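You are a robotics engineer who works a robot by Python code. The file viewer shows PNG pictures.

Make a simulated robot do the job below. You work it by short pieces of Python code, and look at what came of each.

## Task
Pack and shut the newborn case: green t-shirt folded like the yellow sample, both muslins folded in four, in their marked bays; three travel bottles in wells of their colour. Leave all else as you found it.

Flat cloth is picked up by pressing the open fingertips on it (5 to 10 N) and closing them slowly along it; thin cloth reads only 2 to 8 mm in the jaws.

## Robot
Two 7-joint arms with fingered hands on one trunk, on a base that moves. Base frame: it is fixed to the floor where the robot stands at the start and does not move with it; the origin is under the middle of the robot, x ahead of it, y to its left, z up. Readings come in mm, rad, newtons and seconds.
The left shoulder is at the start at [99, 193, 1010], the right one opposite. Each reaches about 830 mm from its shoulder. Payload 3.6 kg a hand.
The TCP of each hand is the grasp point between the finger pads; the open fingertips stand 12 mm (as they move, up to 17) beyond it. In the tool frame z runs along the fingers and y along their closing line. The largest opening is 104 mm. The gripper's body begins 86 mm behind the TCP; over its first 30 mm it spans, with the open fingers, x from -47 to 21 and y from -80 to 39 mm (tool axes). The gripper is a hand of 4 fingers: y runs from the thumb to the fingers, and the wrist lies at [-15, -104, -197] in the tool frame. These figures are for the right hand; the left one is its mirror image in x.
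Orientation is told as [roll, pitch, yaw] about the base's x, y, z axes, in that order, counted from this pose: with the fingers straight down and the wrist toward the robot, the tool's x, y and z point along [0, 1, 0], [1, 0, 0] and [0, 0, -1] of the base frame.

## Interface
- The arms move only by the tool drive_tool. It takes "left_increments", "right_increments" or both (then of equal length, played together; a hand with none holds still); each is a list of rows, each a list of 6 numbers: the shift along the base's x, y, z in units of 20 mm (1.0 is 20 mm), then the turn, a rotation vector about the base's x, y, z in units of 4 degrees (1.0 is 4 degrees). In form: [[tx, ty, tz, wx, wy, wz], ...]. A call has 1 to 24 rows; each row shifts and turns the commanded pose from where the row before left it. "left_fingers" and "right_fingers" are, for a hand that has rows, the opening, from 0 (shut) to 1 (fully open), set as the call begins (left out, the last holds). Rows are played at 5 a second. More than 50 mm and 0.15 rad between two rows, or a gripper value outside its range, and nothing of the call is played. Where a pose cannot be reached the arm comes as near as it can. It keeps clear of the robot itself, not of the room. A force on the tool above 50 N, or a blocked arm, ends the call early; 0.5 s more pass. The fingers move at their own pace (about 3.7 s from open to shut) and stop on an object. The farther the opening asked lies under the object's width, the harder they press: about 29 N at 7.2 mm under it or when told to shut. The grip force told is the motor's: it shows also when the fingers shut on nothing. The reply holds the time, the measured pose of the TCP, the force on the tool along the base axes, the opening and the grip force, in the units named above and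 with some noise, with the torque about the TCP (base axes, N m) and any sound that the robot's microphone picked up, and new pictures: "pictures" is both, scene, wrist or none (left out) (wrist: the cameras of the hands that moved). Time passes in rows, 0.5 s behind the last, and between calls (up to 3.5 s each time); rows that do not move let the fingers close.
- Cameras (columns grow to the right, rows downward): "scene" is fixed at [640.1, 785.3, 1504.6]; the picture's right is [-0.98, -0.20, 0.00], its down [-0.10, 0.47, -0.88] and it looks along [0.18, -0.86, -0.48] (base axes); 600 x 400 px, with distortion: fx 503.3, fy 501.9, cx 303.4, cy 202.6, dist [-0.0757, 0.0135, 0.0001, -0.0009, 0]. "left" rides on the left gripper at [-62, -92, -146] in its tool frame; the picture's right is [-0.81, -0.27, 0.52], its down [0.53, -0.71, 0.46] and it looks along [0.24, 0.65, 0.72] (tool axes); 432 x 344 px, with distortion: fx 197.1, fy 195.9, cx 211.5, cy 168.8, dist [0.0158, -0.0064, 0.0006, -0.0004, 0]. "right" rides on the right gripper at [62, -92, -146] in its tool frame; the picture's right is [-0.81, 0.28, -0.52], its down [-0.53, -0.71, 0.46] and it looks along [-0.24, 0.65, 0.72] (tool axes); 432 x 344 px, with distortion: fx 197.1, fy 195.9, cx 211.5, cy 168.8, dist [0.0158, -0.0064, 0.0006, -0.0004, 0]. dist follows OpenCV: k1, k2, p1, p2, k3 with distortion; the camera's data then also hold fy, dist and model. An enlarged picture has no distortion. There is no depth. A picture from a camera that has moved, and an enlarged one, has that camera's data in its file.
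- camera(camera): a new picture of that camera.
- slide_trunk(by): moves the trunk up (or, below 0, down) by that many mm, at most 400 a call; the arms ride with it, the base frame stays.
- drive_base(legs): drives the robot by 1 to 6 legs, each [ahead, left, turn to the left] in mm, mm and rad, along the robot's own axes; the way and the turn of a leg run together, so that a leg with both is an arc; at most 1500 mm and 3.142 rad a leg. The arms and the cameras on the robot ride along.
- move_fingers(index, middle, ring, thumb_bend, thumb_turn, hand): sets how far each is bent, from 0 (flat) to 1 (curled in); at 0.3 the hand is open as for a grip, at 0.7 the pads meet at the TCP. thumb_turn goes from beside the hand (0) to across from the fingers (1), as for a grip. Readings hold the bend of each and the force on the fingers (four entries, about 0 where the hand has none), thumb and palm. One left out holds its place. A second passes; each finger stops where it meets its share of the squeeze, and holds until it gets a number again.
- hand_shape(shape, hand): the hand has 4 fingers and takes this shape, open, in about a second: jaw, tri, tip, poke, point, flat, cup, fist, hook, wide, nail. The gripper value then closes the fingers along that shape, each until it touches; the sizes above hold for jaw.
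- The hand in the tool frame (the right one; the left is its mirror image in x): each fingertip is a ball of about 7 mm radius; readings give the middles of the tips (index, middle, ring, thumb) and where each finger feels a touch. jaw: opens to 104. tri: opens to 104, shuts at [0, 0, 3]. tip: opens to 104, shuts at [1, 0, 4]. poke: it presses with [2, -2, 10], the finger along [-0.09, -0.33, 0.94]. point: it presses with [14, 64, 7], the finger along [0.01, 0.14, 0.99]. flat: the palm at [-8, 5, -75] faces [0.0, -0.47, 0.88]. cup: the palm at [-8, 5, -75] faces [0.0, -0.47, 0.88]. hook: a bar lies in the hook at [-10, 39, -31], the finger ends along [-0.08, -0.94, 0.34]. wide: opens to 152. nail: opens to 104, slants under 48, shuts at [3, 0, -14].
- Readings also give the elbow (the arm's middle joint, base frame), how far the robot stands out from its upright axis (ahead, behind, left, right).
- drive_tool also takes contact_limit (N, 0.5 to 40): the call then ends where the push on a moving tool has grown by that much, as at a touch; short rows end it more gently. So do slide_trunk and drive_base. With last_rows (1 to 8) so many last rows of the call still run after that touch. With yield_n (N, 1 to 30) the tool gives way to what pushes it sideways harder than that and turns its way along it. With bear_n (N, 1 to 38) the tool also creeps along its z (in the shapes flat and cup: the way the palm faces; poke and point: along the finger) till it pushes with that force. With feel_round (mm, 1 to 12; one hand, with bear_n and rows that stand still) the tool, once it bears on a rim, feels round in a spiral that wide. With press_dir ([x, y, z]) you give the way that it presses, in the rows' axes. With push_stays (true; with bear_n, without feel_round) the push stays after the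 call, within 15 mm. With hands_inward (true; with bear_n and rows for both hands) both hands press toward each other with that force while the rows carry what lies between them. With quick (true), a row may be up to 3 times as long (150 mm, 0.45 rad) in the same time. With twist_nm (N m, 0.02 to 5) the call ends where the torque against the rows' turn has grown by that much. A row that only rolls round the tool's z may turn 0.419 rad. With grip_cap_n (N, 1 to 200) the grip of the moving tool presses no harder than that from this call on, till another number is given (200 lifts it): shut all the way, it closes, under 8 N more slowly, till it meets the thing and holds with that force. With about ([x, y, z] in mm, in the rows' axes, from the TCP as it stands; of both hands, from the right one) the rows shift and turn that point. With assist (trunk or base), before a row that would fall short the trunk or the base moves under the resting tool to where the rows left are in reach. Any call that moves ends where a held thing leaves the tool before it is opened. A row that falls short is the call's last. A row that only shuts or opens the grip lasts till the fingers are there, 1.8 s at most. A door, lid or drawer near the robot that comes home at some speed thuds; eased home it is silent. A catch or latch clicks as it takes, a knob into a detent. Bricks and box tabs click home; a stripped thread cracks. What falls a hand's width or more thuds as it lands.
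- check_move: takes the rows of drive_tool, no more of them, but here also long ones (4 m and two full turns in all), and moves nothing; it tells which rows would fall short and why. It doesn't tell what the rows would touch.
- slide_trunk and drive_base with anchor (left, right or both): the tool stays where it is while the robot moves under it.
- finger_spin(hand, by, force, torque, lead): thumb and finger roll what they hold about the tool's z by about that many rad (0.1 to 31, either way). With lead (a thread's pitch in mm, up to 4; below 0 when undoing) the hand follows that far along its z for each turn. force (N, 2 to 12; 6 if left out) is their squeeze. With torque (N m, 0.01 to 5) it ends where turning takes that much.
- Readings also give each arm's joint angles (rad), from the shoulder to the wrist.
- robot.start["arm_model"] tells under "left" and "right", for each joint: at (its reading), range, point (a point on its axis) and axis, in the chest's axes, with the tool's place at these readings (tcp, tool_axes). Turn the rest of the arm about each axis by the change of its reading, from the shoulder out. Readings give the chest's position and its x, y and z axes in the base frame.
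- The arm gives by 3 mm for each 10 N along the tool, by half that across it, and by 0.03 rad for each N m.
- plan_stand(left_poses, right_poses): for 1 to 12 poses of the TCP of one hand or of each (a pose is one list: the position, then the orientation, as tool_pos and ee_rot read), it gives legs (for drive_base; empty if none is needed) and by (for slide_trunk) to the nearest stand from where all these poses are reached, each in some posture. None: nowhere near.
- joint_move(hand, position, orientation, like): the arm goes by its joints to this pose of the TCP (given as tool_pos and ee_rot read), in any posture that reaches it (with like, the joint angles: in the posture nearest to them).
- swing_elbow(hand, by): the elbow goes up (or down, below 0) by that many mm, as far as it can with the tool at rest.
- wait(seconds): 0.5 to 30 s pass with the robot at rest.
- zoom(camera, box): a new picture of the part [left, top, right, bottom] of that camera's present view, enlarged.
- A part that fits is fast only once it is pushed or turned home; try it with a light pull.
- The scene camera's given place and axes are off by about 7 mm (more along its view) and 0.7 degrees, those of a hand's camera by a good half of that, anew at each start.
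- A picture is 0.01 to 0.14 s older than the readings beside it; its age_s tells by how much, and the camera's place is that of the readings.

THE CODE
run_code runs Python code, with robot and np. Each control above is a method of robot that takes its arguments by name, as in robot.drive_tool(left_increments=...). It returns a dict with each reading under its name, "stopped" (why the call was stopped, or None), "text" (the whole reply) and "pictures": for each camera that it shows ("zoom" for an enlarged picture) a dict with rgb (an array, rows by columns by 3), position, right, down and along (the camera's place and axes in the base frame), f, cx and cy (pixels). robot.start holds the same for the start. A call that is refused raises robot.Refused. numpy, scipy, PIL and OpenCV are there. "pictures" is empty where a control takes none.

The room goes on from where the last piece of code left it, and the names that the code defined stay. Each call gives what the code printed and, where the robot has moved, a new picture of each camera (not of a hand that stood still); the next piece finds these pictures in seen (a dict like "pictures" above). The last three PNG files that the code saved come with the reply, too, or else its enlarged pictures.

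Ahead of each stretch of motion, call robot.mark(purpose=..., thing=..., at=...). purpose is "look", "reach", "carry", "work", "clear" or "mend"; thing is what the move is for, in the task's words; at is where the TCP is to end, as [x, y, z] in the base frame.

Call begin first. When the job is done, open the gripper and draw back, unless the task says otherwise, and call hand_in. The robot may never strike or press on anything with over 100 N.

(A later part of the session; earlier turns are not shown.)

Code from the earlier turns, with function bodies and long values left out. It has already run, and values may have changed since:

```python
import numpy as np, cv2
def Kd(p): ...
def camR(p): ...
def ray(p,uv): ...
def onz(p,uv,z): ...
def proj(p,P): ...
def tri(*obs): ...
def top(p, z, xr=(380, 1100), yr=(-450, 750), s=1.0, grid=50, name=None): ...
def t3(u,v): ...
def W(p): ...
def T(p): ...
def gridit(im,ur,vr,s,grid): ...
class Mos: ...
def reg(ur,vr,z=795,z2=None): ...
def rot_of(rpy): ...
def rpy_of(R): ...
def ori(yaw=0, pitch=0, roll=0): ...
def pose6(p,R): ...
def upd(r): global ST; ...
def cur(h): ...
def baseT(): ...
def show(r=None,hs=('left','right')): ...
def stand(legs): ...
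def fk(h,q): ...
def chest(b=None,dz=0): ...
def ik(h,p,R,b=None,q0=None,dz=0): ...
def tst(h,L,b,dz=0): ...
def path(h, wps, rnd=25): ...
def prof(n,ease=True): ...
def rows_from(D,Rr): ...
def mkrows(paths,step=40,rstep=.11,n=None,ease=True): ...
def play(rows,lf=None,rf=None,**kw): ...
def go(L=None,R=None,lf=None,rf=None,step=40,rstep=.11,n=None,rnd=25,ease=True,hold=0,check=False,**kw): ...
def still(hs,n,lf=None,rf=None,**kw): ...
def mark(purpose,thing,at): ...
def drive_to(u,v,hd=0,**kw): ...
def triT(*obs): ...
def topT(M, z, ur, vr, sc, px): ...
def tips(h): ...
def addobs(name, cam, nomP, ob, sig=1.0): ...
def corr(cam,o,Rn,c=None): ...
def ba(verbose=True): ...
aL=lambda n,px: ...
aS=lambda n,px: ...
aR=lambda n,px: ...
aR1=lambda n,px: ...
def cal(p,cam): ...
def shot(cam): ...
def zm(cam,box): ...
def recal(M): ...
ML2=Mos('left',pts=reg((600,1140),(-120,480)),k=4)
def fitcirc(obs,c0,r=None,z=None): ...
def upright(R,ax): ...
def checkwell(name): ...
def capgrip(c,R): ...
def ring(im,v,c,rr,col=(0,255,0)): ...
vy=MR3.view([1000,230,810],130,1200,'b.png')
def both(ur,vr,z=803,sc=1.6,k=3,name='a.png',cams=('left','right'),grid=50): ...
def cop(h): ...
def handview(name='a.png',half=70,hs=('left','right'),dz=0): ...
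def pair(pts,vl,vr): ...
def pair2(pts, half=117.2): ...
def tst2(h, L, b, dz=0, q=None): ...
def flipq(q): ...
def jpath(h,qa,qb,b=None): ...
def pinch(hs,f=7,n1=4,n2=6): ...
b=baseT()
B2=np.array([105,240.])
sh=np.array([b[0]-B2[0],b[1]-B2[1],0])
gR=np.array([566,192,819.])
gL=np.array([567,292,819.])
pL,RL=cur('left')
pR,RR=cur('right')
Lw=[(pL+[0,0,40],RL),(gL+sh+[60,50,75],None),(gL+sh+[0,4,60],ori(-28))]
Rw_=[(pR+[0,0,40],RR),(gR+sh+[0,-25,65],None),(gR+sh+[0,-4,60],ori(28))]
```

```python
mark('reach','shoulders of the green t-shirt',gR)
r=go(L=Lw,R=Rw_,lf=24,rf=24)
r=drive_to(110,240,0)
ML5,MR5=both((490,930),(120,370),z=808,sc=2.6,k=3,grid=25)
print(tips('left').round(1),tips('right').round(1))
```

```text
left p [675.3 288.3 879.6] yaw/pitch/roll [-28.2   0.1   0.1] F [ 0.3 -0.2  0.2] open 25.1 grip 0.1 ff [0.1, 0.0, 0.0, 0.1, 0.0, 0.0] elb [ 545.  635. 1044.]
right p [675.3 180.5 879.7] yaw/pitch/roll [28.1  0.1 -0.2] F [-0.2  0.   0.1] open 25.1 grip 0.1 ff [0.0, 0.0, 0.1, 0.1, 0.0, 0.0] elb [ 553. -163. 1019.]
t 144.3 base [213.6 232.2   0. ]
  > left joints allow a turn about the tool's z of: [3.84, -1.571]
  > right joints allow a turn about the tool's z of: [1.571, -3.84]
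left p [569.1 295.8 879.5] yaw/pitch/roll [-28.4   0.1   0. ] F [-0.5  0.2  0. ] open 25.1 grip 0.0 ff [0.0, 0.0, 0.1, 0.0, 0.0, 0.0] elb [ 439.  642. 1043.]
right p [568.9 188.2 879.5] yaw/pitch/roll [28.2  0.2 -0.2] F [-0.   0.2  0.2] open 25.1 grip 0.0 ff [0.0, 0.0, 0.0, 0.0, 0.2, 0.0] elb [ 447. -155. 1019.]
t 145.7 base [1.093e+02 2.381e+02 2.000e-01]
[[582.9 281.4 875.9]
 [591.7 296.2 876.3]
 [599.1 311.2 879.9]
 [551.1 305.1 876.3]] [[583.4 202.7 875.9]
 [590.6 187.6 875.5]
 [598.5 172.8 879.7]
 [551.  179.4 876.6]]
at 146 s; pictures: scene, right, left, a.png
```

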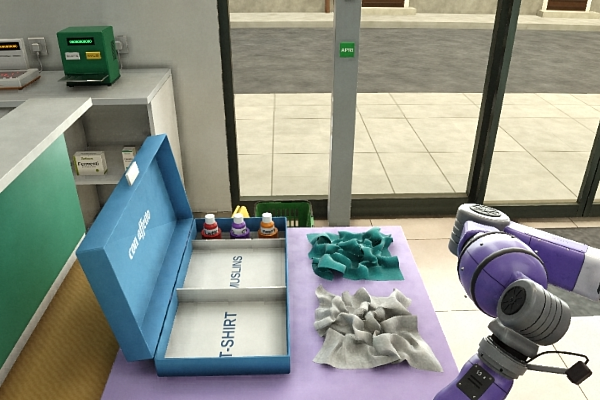

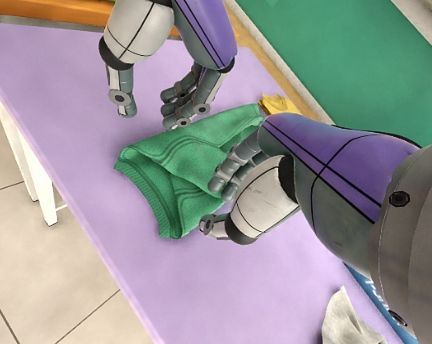

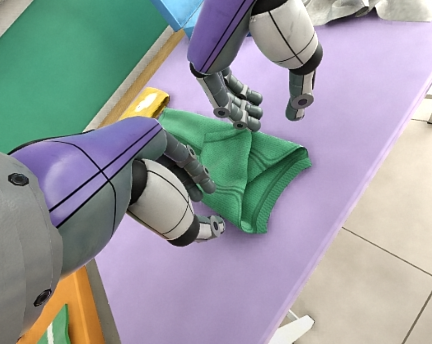

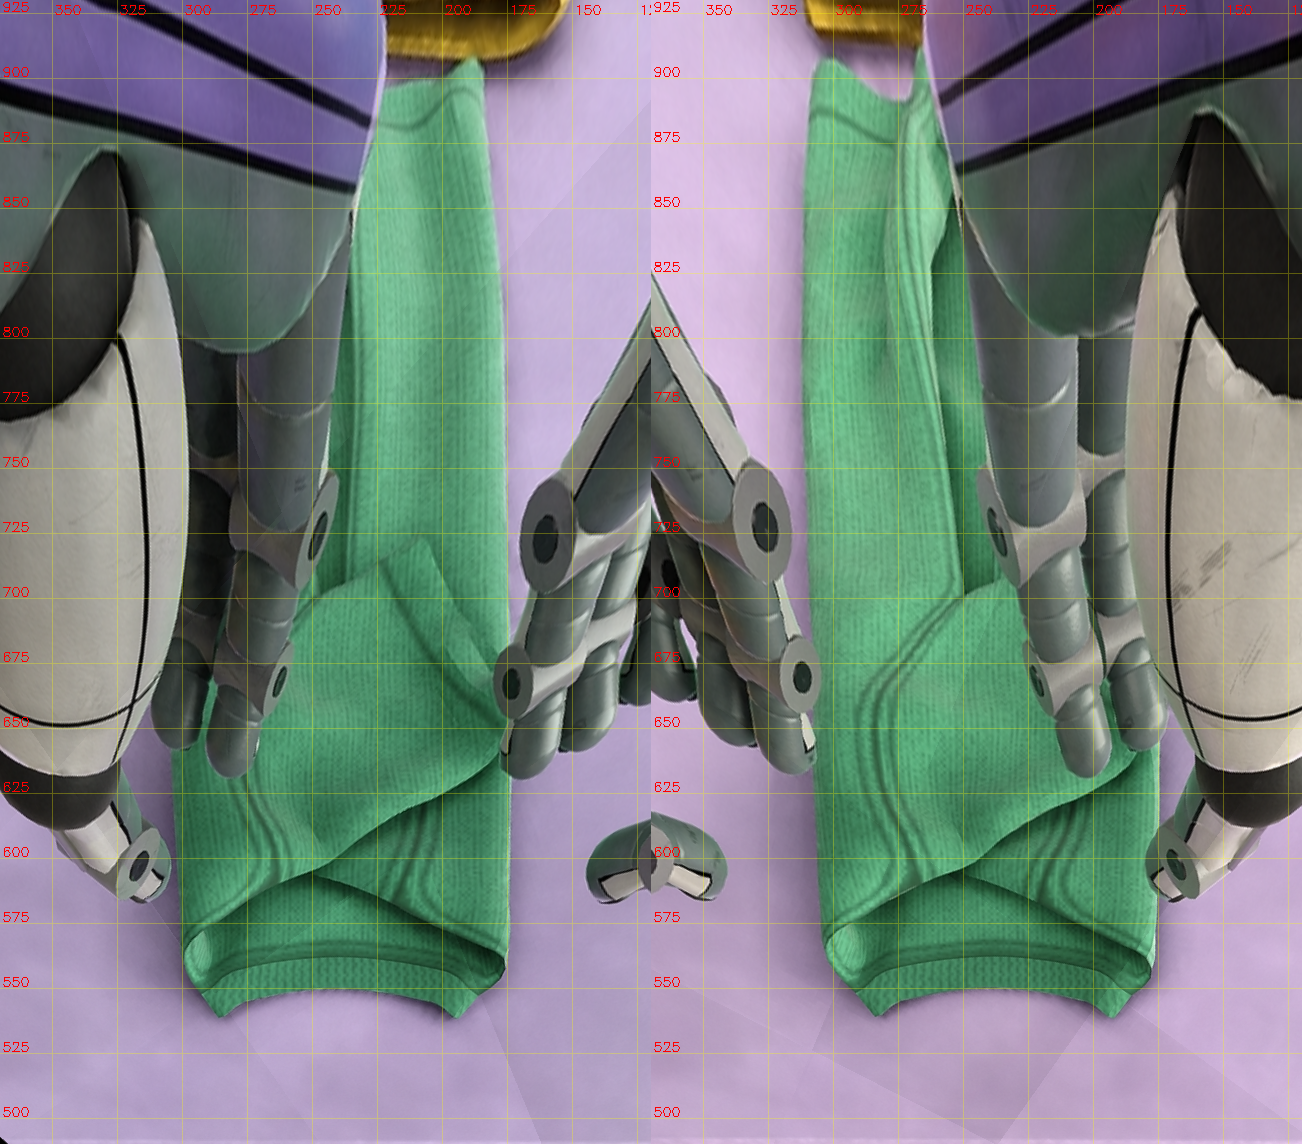

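```python
o2=lambda px: topT(ML2,804,(600,1150),(-120,500),2.0,px)
for n,a,b_ in [('far-left',(420,135),(595,221)),('far-right',(711,178),(1068,462)),('near-right',(688,462),(650,852)),('collar far',(369,204),(441,251)),('collar near',(348,371),(157,382)),('eye',(571,259),(696,428))]:
    print(n,triT(o2(a),(vy,b_)))
oa=lambda px: topT(ML5,808,(490,930),(120,370),2.6,px); ob=lambda px: topT(MR5,808,(490,930),(120,370),2.6,(px[0]-651,px[1]))
for n,a,b_ in [('peakL',(220,1017),(877,1017)),('peakR',(457,1018),(1112,1017)),('shL',(184,945),(825,940)),('shR',(506,965),(1153,965)),('cross',(315,873),(966,872))]:
    print(n,triT(oa(a),ob(b_)))
```

```text
far-left (array([1074.5,  287.1,  813.3]), [0.0, 0.0])
far-right (array([1053. ,  145.1,  813.3]), [0.6, 0.6])
near-right (array([914.9, 156.1, 812.1]), [0.3, 0.3])
collar far (array([1043.8,  313.4,  809.6]), [0.1, 0.1])
collar near (array([958.1, 322.3, 813.6]), [0.8, 0.8])
eye (array([1011.3,  212.7,  816.9]), [0.1, 0.1])
peakL (array([541.3, 285.4, 801.8]), [0.0, 0.0])
peakR (array([540.2, 192.5, 803.9]), [0.2, 0.2])
shL (array([562.8, 298.5, 817.2]), [0.8, 0.8])
shR (array([557. , 177.3, 812. ]), [0.0, 0.0])
cross (array([594.4, 248.8, 808. ]), [0.2, 0.2])
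at 146 s; pictures: none, as the robot has not moved
```

```python
gR=np.array([568,191,819.]); gL=np.array([569,289,819.])
r=go(L=[(gL,ori(-28,0))],R=[(gR,ori(28,0))],step=18)
r=pinch(['left','right'],f=8)
mark('work','green t-shirt',[835,191,840])
r=go(L=[([560,289,840],None),([580,289,880],ori(-28,0))],R=[([559,191,840],None),([579,191,880],ori(28,0))],step=14,rnd=15)
handview(half=110,dz=-30)
```

```text
left p [568.8 288.7 818.9] yaw/pitch/roll [-27.9  -0.    0. ] F [-0.4  0.1  0.6] open 25.1 grip 0.0 ff [0.0, 0.0, 0.1, 0.0, 0.1, 0.1] elb [ 445.  638. 1008.]
right p [568.  191.1 819. ] yaw/pitch/roll [28.1  0.2 -0.2] F [-0.3  0.1  0.2] open 25.1 grip 0.1 ff [0.0, 0.0, 0.0, 0.1, 0.0, 0.1] elb [ 443. -156.  983.]
t 147.2 base [1.088e+02 2.382e+02 2.000e-01]
  > left joints allow a turn about the tool's z of: [3.84, -0.873]
  > right joints allow a turn about the tool's z of: [0.873, -3.84]
left p [569.4 288.3 814.2] yaw/pitch/roll [-28.    0.5  -0. ] F [ 0.  -1.   7.3] open 25.1 grip 0.1 ff [0.0, 0.0, 0.0, 0.0, 0.0, 0.0] elb [ 444.  638. 1004.]
right p [568.3 191.6 814.7] yaw/pitch/roll [28.1  0.4  0.1] F [ 0.3 -0.1  7.8] open 25.5 grip 0.0 ff [0.0, 0.1, 0.0, 0.1, 0.0, 0.0] elb [ 443. -156.  980.]
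t 148.5 base [1.088e+02 2.381e+02 2.000e-01]
  > left joints allow a turn about the tool's z of: [3.84, -0.873]
  > right joints allow a turn about the tool's z of: [0.873, -3.84]
cop [array([3.9, 9.8]), array([-5.4, 15.3])]
left p [569.6 289.2 814.2] yaw/pitch/roll [-27.9   0.4   0.2] F [0.6 0.5 7.8] open 0.0 grip 29.3 ff [0.1, 0.0, 0.0, 0.0, 0.0, 0.0] elb [ 444.  638. 1004.]
right p [568.3 191.4 816.2] yaw/pitch/roll [28.1  0.3 -0.1] F [1.2 0.3 8.5] open 0.0 grip 29.1 ff [0.0, 0.0, 0.1, 0.1, 0.1, 0.0] elb [ 443. -156.  980.]
t 151.4 base [1.088e+02 2.382e+02 2.000e-01]
  > left joints allow a turn about the tool's z of: [3.84, -0.873]
  > right joints allow a turn about the tool's z of: [0.873, -3.84]
cop [array([11.1,  0.5]), array([-18.6,   3.4])]
left p [579.7 288.4 876.1] yaw/pitch/roll [-27.8  -0.4  -0.2] F [-0.2 -0.3  0.3] open 0.0 grip 2.7 ff [0.0, 0.1, 0.0, 0.1, 0.0, 0.0] elb [ 448.  633. 1034.]
right p [579.  190.9 876.9] yaw/pitch/roll [28.2 -0.1  0.1] F [ 0.1  0.2 -0.2] open 0.0 grip 29.1 ff [0.0, 0.1, 0.1, 0.0, 0.0, 0.0] elb [ 450. -151. 1010.]
t 153.3 base [1.088e+02 2.382e+02 2.000e-01]
  > left joints allow a turn about the tool's z of: [3.665, -0.873]
  > right joints allow a turn about the tool's z of: [0.873, -3.665]
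at 154 s; pictures: scene, right, left, a.png
```

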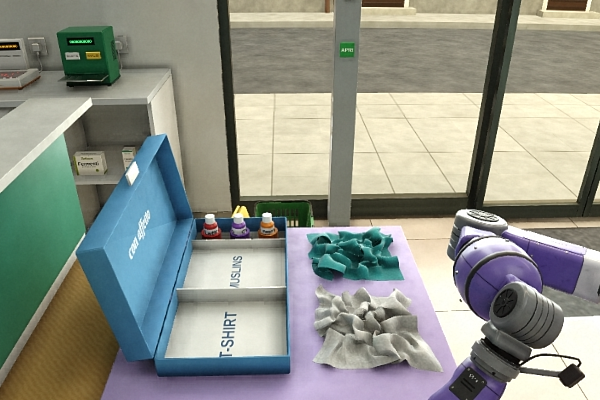

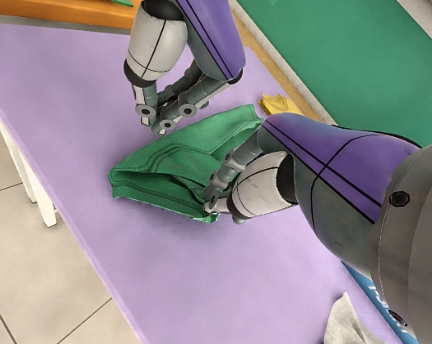

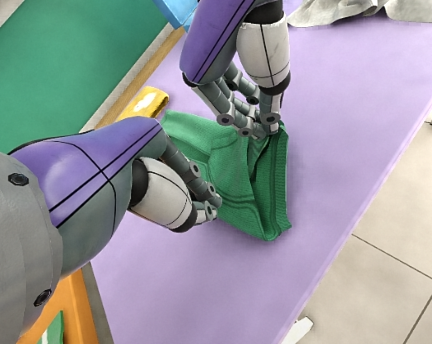

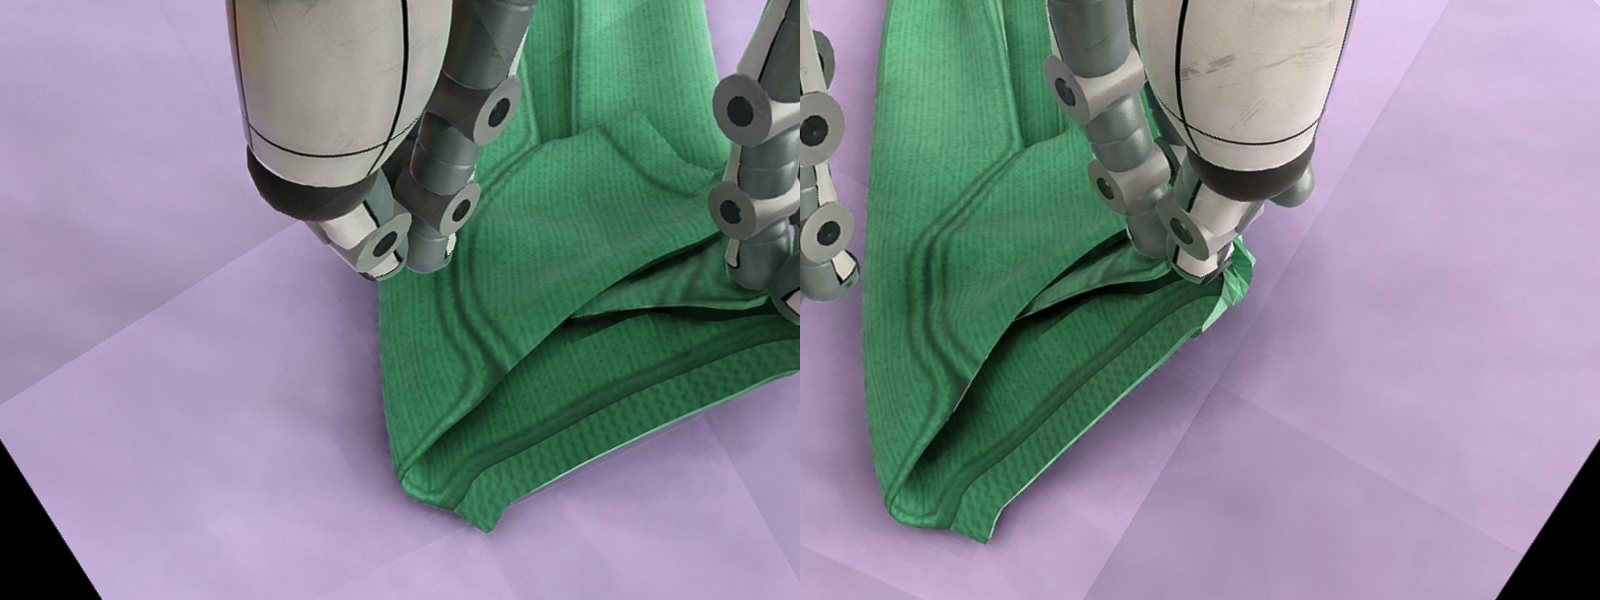

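```python
mark('mend','shoulders of the green t-shirt',[572,191,819])
r=go(L=[([574,291,850],ori(-28,0))],R=[([568,191,845],None),([564,189,826],ori(28,0))],step=14,lf=40)
r=go(L=[([574,291,848],ori(-28,0))],R=[([566,189,828],None),([572,189,845],ori(28,0))],n=5,rf=40)
ML5,MR5=both((490,700),(130,350),z=808,sc=3.5,k=3,grid=25)
print(tips('left').round(1),tips('right').round(1))
```

```text
left p [573.6 290.9 849.9] yaw/pitch/roll [-28.2  -0.    0. ] F [-0.2  0.   0.2] open 41.4 grip 0.1 ff [0.0, 0.1, 0.0, 0.0, 0.0, 0.0] elb [ 444.  638. 1023.]
right p [563.5 188.8 825.7] yaw/pitch/roll [27.6 -0.   0.1] F [-0.  -0.1  0.3] open 0.0 grip 28.5 ff [0.1, 0.1, 0.1, 0.0, 0.1, 0.0] elb [ 443. -158.  985.]
t 155.1 base [1.088e+02 2.382e+02 2.000e-01]
  > left joints allow a turn about the tool's z of: [3.84, -2.443]
  > right joints allow a turn about the tool's z of: [1.047, -3.84]
left p [573.7 291.  847.9] yaw/pitch/roll [-28.2  -0.    0. ] F [-0.1 -0.3  0.5] open 41.4 grip 0.0 ff [0.0, 0.0, 0.0, 0.0, 0.1, 0.1] elb [ 444.  638. 1022.]
right p [572.1 188.7 845. ] yaw/pitch/roll [28.2  0.   0.1] F [-0.2  0.4  0.1] open 39.9 grip 0.1 ff [0.0, 0.0, 0.1, 0.0, 0.0, 0.1] elb [ 445. -157.  994.]
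t 156.4 base [1.088e+02 2.382e+02 2.000e-01]
  > left joints allow a turn about the tool's z of: [3.84, -0.873]
  > right joints allow a turn about the tool's z of: [0.873, -3.84]
[[594.2 273.2 843.7]
 [602.6 287.9 844.2]
 [610.  301.9 846.8]
 [549.4 304.5 846.7]] [[593.6 206.6 840.7]
 [601.9 191.7 841.2]
 [609.1 178.2 845.2]
 [547.4 175.2 842.5]]
at 156 s; pictures: scene, right, left, a.png
```

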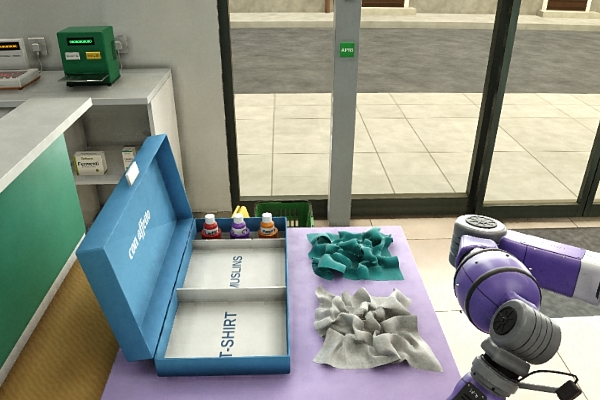

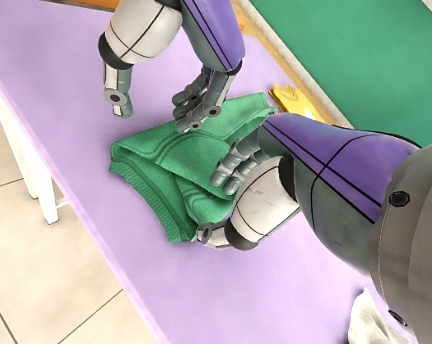

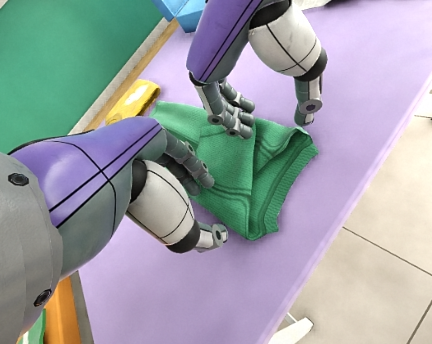

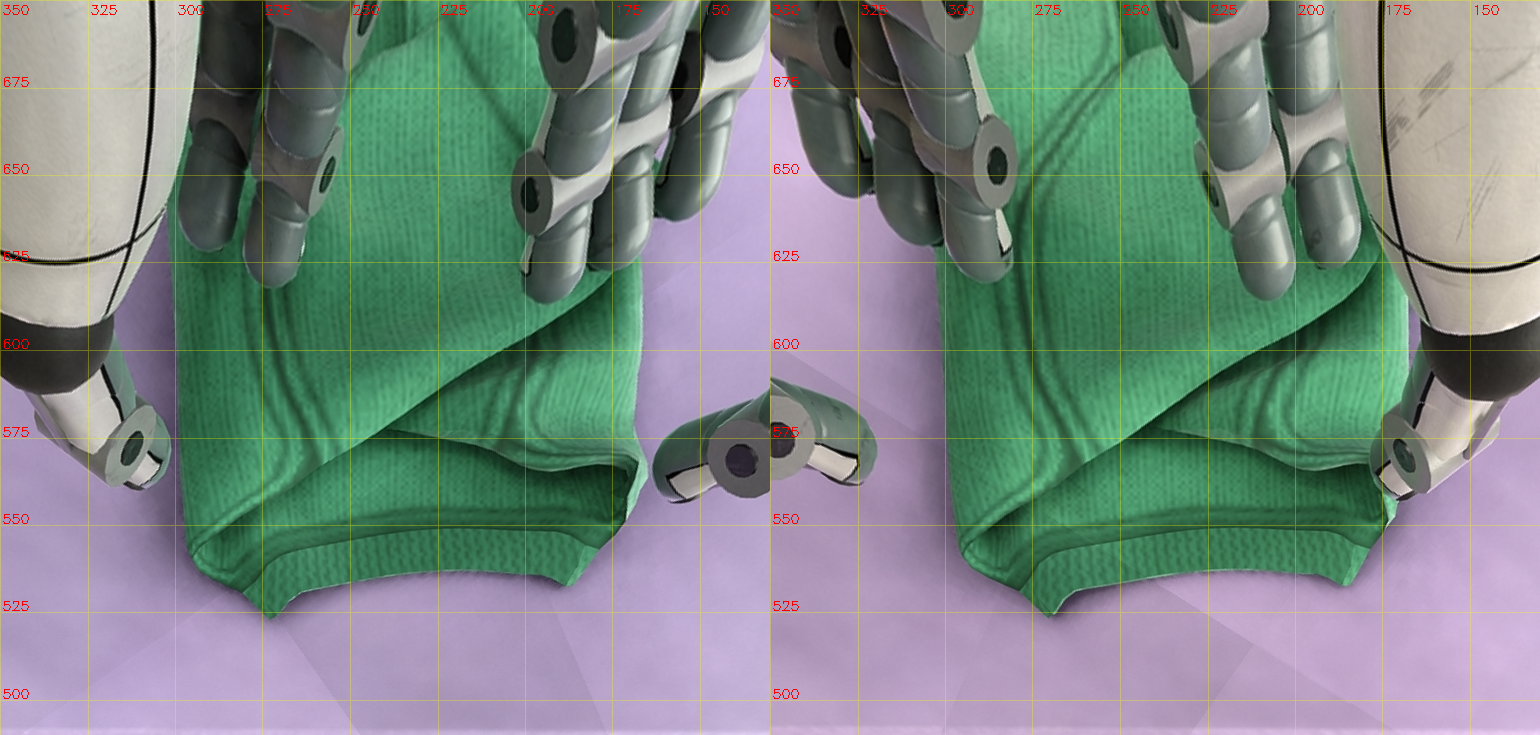

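```python
gR=np.array([578,187,818.]); gL=np.array([568,279,818.])
Lw=[(gL+[0,0,16],ori(-26,0)),(gL,ori(-26,0))]; Rw_=[(gR+[0,0,16],ori(26,0)),(gR,ori(26,0))]
go(L=Lw,R=Rw_,step=12,check=True)
r=go(L=Lw,R=Rw_,step=12,rnd=8,lf=37,rf=36)
r=pinch(['left','right'],f=8,n2=7)
handview(half=60,dz=-5)
```

```text
3 rows: every row is in reach
left fingertips at the last pose, as now bent (base frame): [[507.0, 400.0, 814.0], [510.0, 416.0, 814.0], [514.0, 432.0, 817.0], [454.0, 417.0, 816.0]]
right fingertips at the last pose, as now bent (base frame): [[531.0, 346.0, 814.0], [542.0, 333.0, 814.0], [553.0, 322.0, 818.0], [493.0, 306.0, 815.0]]
left p [568.8 279.4 818.3] yaw/pitch/roll [-26.1  -0.    0. ] F [-0.5  0.2  0.9] open 36.5 grip 0.0 ff [0.1, 0.1, 0.0, 0.0, 0.0, 0.0] elb [ 455.  626. 1004.]
right p [578.3 187.3 818.4] yaw/pitch/roll [25.9 -0.1 -0.1] F [0.  0.2 0.4] open 32.3 grip 3.6 ff [0.0, 0.0, 0.0, 0.0, 0.0, 0.0] elb [ 445. -155.  979.]
t 158.2 base [1.088e+02 2.382e+02 2.000e-01]
  > left joints allow a turn about the tool's z of: [4.014, -0.698]
  > right joints allow a turn about the tool's z of: [0.698, -3.84]
left p [569.  278.9 815.2] yaw/pitch/roll [-26.1   0.6   0.1] F [-0.6  1.4  9.2] open 35.7 grip 0.1 ff [0.1, 0.0, 0.0, 0.0, 0.1, 0.0] elb [ 454.  627. 1001.]
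right p [578.6 187.8 815.3] yaw/pitch/roll [25.9  0.4 -0.1] F [ 0.8 -0.3  7.2] open 27.7 grip 0.7 ff [0.0, 0.0, 0.0, 0.0, 0.1, 0.0] elb [ 443. -155.  976.]
t 159.6 base [1.088e+02 2.382e+02 2.000e-01]
  > left joints allow a turn about the tool's z of: [4.014, -0.698]
  > right joints allow a turn about the tool's z of: [0.698, -3.84]
cop [array([ 0.4, 14.2]), array([ 0.4, 14.8])]
left p [569.  278.7 815.3] yaw/pitch/roll [-26.1   0.4  -0. ] F [-0.5 -1.3  7.7] open 0.0 grip 28.9 ff [0.0, 0.0, 0.0, 0.0, 0.1, 0.0] elb [ 454.  626. 1002.]
right p [577.9 188.5 816. ] yaw/pitch/roll [26.   0.4  0.1] F [-0.5  3.3  7.5] open 1.9 grip 29.6 ff [0.0, 0.0, 0.0, 0.1, 0.1, 0.1] elb [ 443. -155.  976.]
t 163.0 base [1.088e+02 2.382e+02 2.000e-01]
  > left joints allow a turn about the tool's z of: [4.014, -0.698]
  > right joints allow a turn about the tool's z of: [0.698, -3.84]
cop [array([5.1, 1.8]), array([0.8, 8.4])]
at 164 s; pictures: scene, right, left, a.png
```

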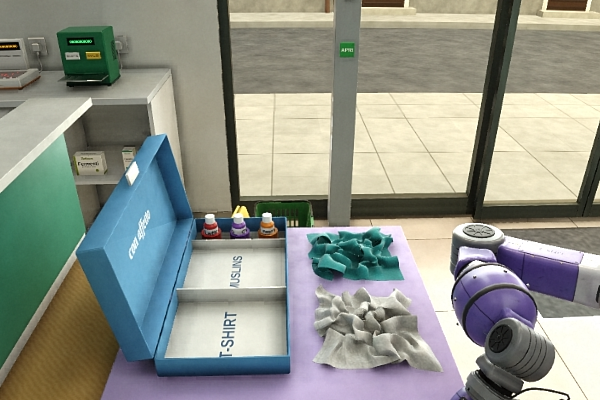

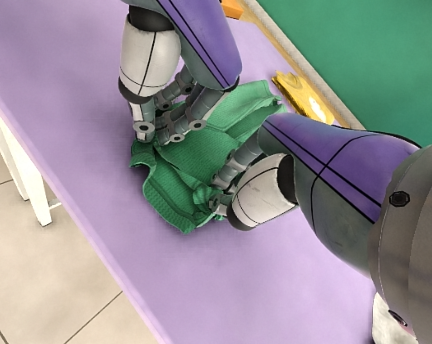

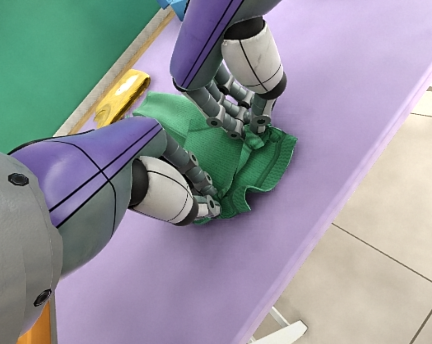

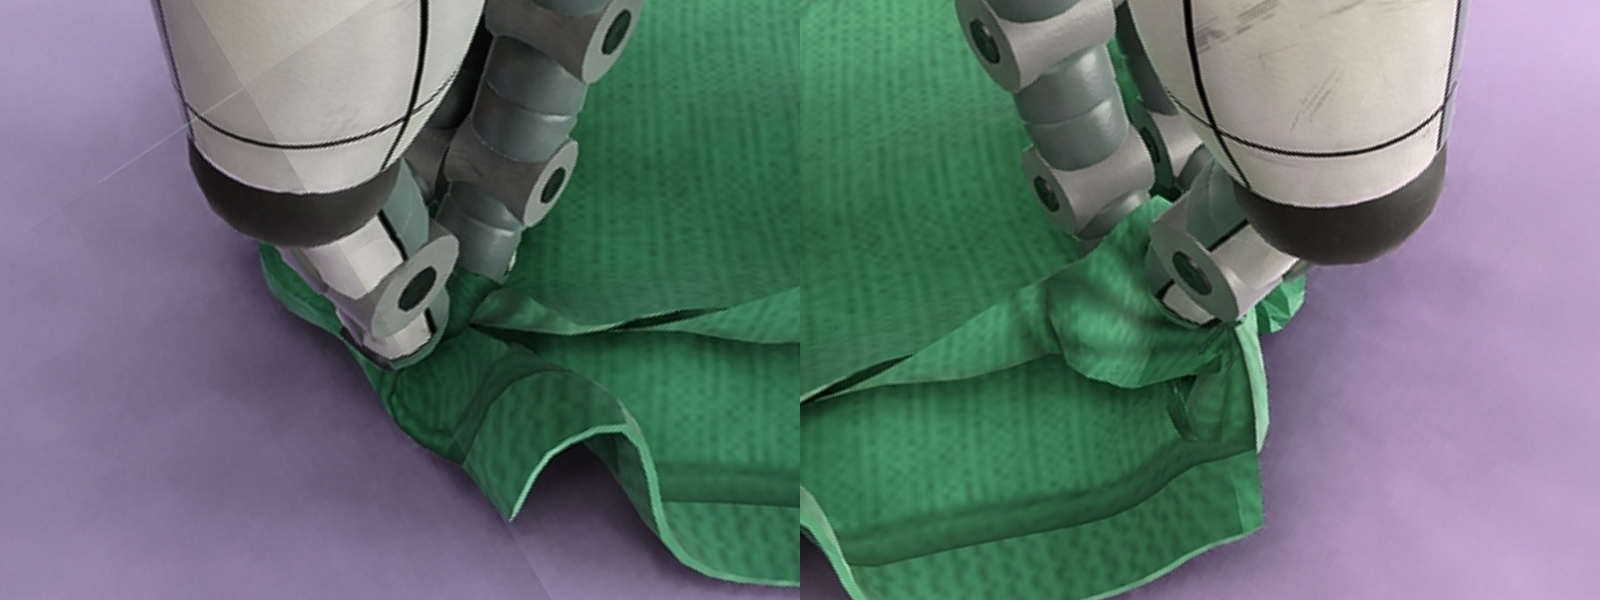

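```python
mark('work','green t-shirt',[820,190,845])
r=go(L=[([572,281,840],None),([610,286,895],None),([665,287,935],ori(-24,0))],R=[([577,189,840],None),([611,190,895],None),([665,191,935],ori(24,0))],step=16,rnd=20)
ML5,MR5=both((520,930),(120,370),z=806,sc=2.4,k=3,grid=25)
```

```text
left p [665.1 287.6 930.4] yaw/pitch/roll [-23.8  -0.4   0.3] F [-0.2 -0.3  0.2] open 0.0 grip 29.1 ff [0.0, 0.0, 0.1, 0.0, 0.1, 0.1] elb [ 468.  601. 1057.]
right p [664.6 189.5 930.8] yaw/pitch/roll [23.9 -0.5 -0.4] F [-0.2  0.4 -0.1] open 1.9 grip 29.1 ff [0.0, 0.1, 0.0, 0.1, 0.0, 0.1] elb [ 473. -117. 1035.]
t 167.1 base [1.088e+02 2.382e+02 2.000e-01]
  > left joints allow a turn about the tool's z of: [2.269, -0.698]
  > right joints allow a turn about the tool's z of: [0.698, -2.269]
at 168 s; pictures: scene, right, left, a.png
```

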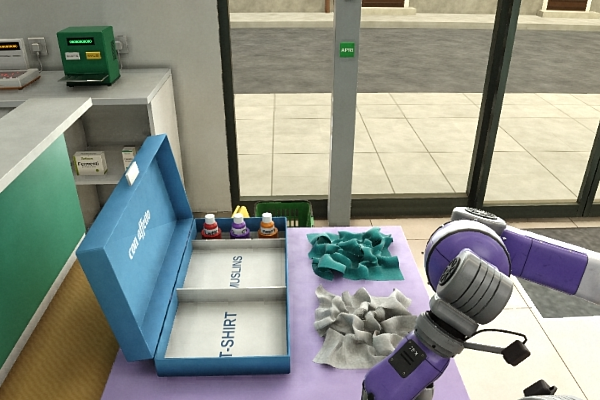

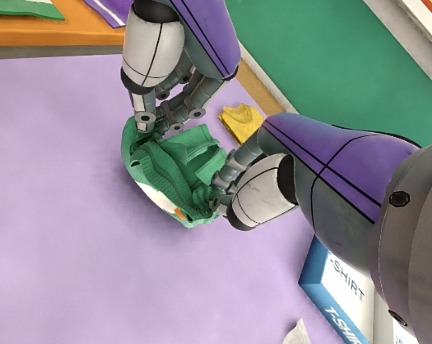

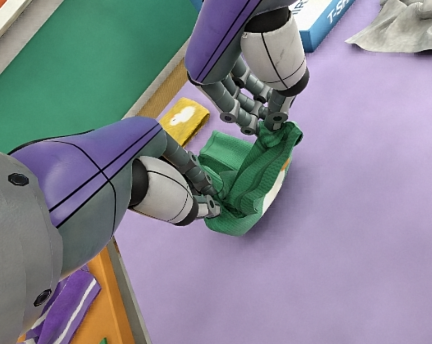

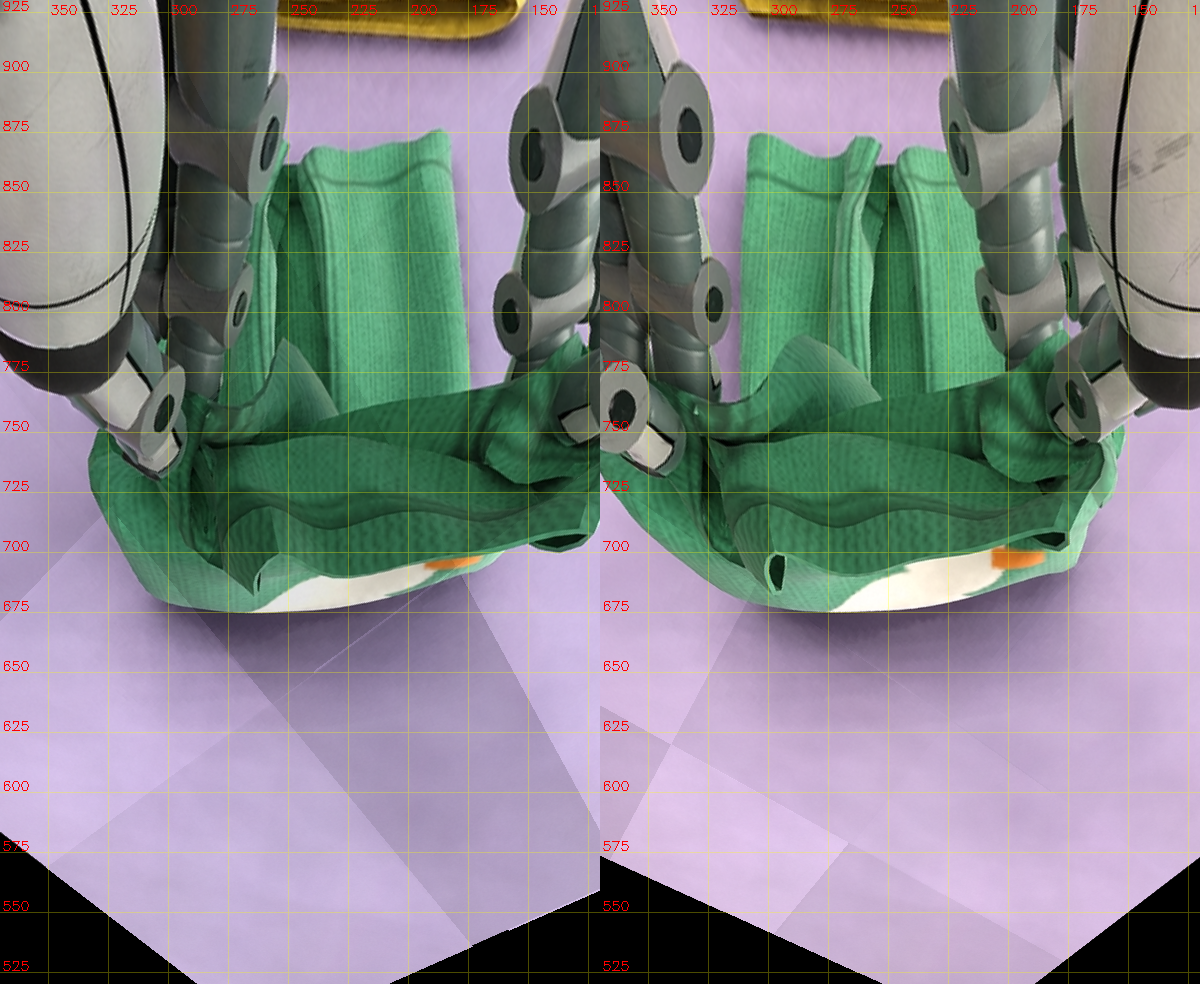

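```python
Lw=[([725,292,925],None),([785,295,875],None),([810,295,842],ori(-22,-12))]; Rw_=[([725,193,925],None),([785,194,875],None),([810,194,842],ori(22,-12))]
go(L=Lw,R=Rw_,step=16,rnd=25,check=True)
r=go(L=Lw,R=Rw_,step=16,rnd=25)
ML5,MR5=both((640,930),(120,370),z=812,sc=3,k=3,grid=25)
```

```text
14 rows: every row is in reach
left fingertips at the last pose, as now bent (base frame): [[720.0, 480.0, 836.0], [717.0, 494.0, 837.0], [716.0, 513.0, 842.0], [707.0, 484.0, 840.0]]
right fingertips at the last pose, as now bent (base frame): [[741.0, 398.0, 836.0], [749.0, 382.0, 837.0], [755.0, 368.0, 841.0], [738.0, 388.0, 843.0]]
left p [809.5 294.7 841.6] yaw/pitch/roll [-21.9 -11.8  -0.3] F [-0.3  0.1  0.8] open 0.0 grip 28.9 ff [0.0, 0.0, 0.1, 0.0, 0.0, 0.1] elb [ 516.  488. 1022.]
right p [810.1 194.5 841.4] yaw/pitch/roll [ 22.1 -11.8  -0.1] F [-0.4  0.7 -0.7] open 1.5 grip 28.7 ff [0.0, 0.0, 0.0, 0.0, 0.0, 0.0] elb [ 518.    3. 1011.]
t 171.2 base [1.088e+02 2.382e+02 2.000e-01]
  > left joints allow a turn about the tool's z of: [0.524, -0.349]
  > right joints allow a turn about the tool's z of: [0.349, -0.524]
at 171 s; pictures: scene, right, left, a.png
```

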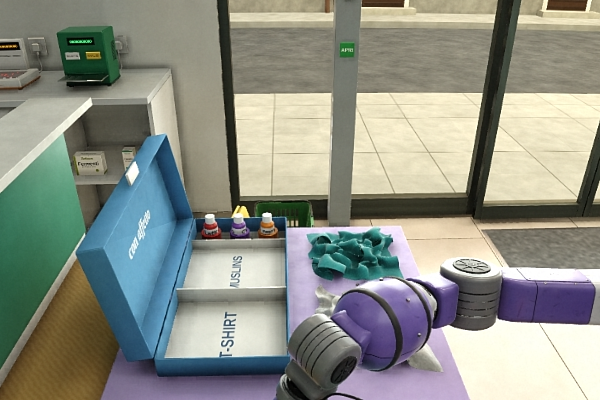

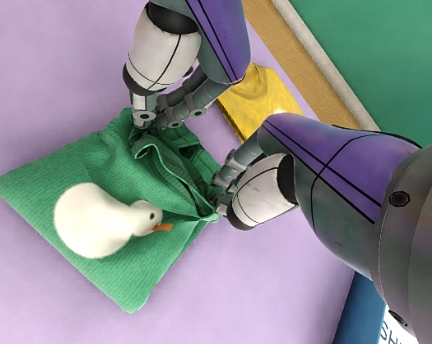

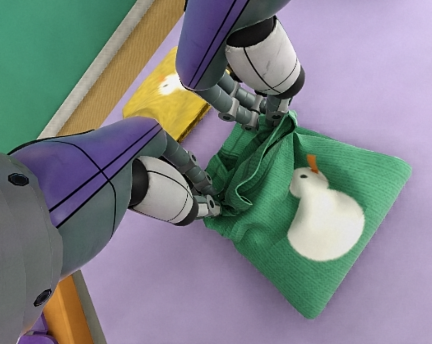

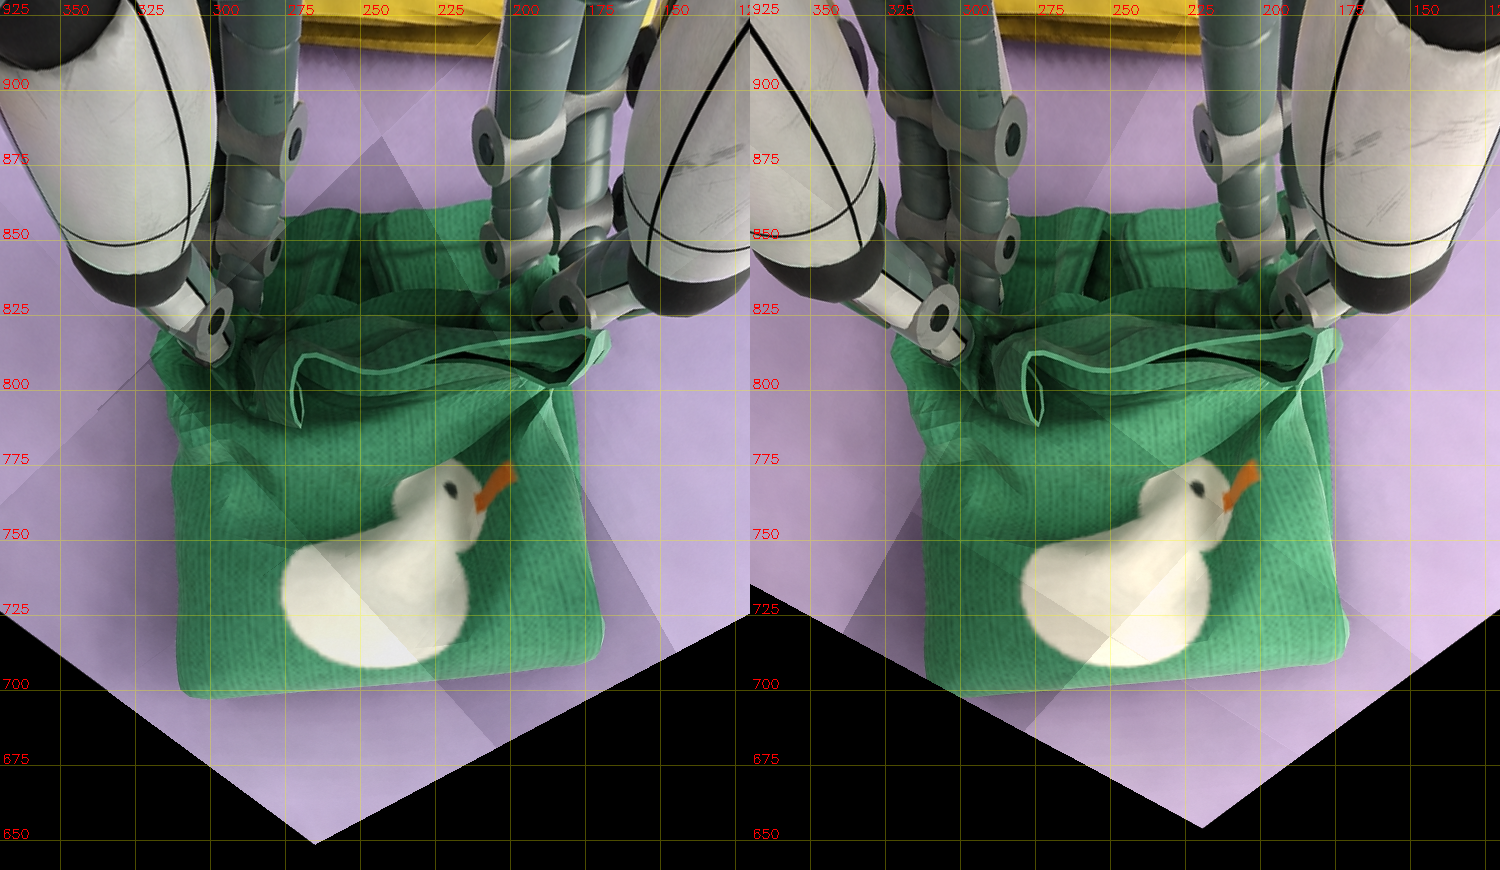

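```python
mark('clear','green t-shirt',[815,194,845])
r=still(['left','right'],2,lf=30,rf=30)
ML5,MR5=both((640,930),(120,370),z=815,sc=3,k=3,grid=25)
print(tips('left').round(1),tips('right').round(1))
```

```text
left p [809.5 295.  841.6] yaw/pitch/roll [-21.9 -11.8  -0.3] F [-0.2  0.4  0.5] open 30.8 grip 0.0 ff [0.0, 0.0, 0.1, 0.1, 0.0, 0.1] elb [ 516.  489. 1022.]
right p [810.2 194.  841.6] yaw/pitch/roll [ 22.1 -12.2   0.1] F [-0.5  0.1 -0.7] open 29.6 grip 0.1 ff [0.1, 0.1, 0.0, 0.1, 0.1, 0.0] elb [ 518.    4. 1011.]
t 172.3 base [1.088e+02 2.382e+02 2.000e-01]
  > left joints allow a turn about the tool's z of: [0.524, -0.349]
  > right joints allow a turn about the tool's z of: [0.349, -0.524]
[[826.1 282.3 833.1]
 [832.8 298.6 833.1]
 [840.  312.6 836.1]
 [786.8 303.3 843.7]] [[827.3 207.  833.7]
 [833.9 191.9 833. ]
 [840.3 177.  836.9]
 [788.5 184.4 843.9]]
at 173 s; pictures: scene, right, left, a.png
```

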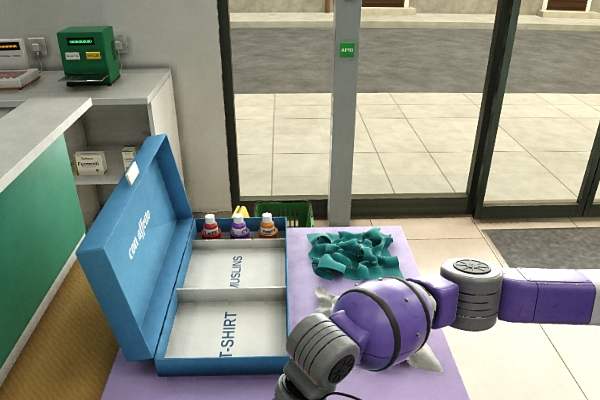

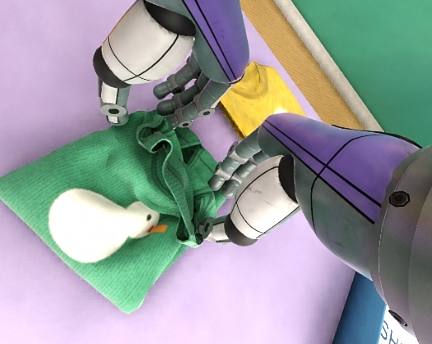

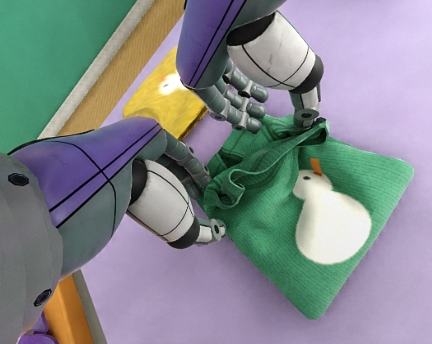

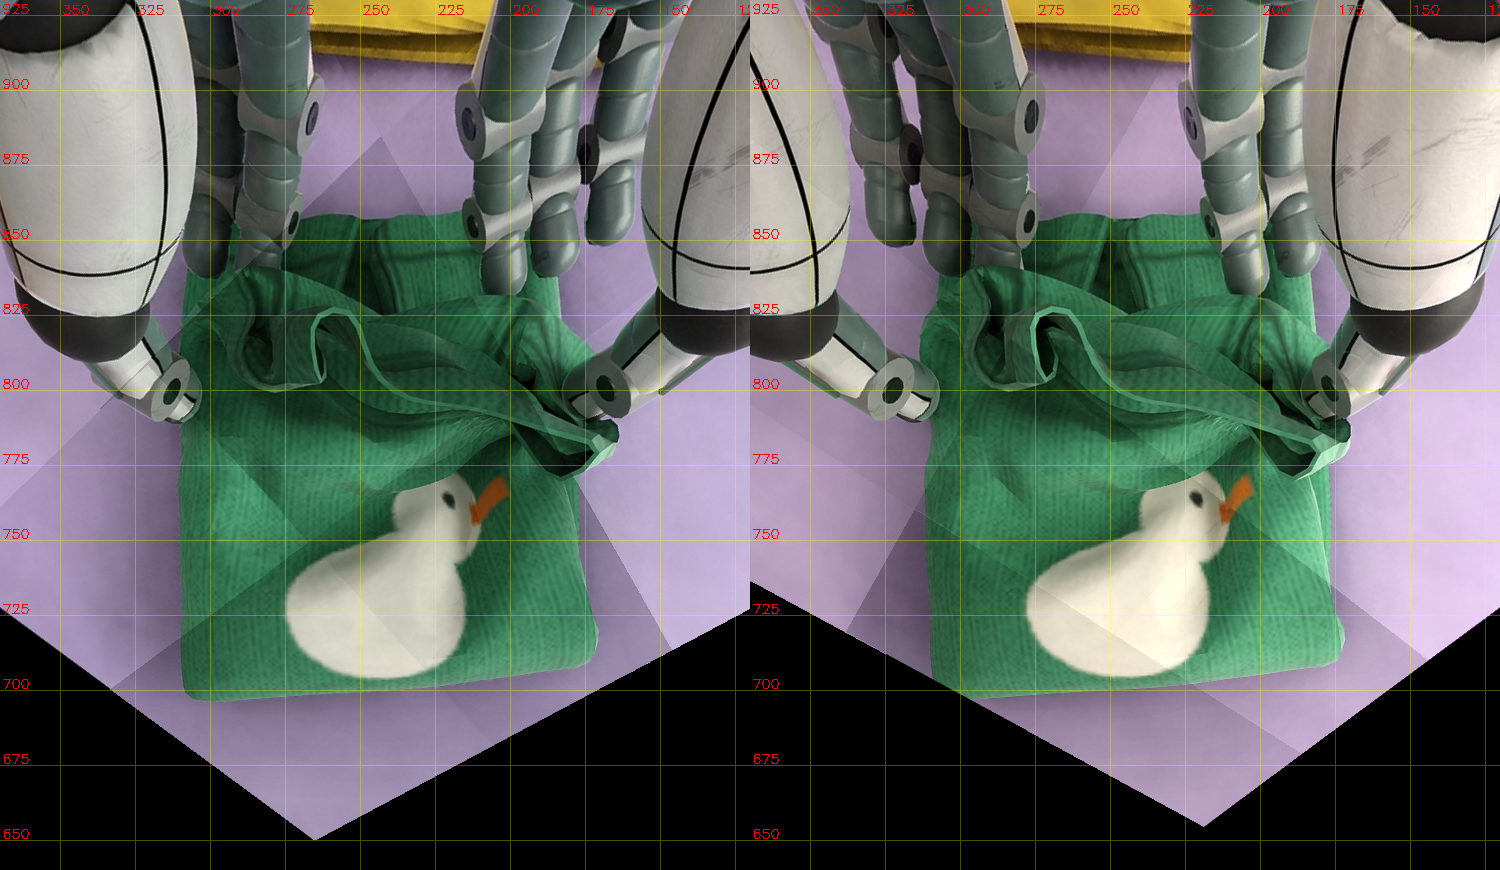

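```python
mark('work','collar of the green t-shirt',[862,197,832])
def sym(pts,vl,vr): return pair(pts,vl,vr)
Lw,Rw_=pair([(808,880,(22,-4)),(745,872,None),(735,836,(22,-3)),(800,832,None),(862,831,(22,-3))],291,197)
Lw[0]=([808,295,880],Lw[0][1]); Rw_[0]=([812,194,880],Rw_[0][1])
go(L=Lw,R=Rw_,step=16,rnd=15,check=True)
r=go(L=Lw,R=Rw_,step=16,rnd=15)
ML5,MR5=both((660,930),(120,370),z=815,sc=3,k=3,grid=25)
```

```text
18 rows: every row is in reach
left fingertips at the last pose, as now bent (base frame): [[784.0, 486.0, 826.0], [786.0, 503.0, 826.0], [789.0, 519.0, 829.0], [741.0, 498.0, 830.0]]
right fingertips at the last pose, as now bent (base frame): [[801.0, 422.0, 826.0], [812.0, 409.0, 826.0], [821.0, 395.0, 830.0], [769.0, 390.0, 829.0]]
left p [862.1 290.6 831.8] yaw/pitch/roll [-22.   -3.4   0.1] F [-0.8  0.4  0.6] open 30.8 grip 0.1 ff [0.0, 0.1, 0.0, 0.0, 0.0, 0.0] elb [ 520.  460. 1011.]
right p [861.9 197.3 830.9] yaw/pitch/roll [21.9 -3.   0.2] F [-1.2  0.2  0.9] open 29.6 grip 0.0 ff [0.0, 0.0, 0.0, 0.0, 0.0, 0.0] elb [ 520.   25. 1001.]
t 176.5 base [1.088e+02 2.382e+02 2.000e-01]
  > left joints allow a turn about the tool's z of: [0.349, -0.524]
  > right joints allow a turn about the tool's z of: [0.524, -0.349]
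at 177 s; pictures: scene, right, left, a.png
```

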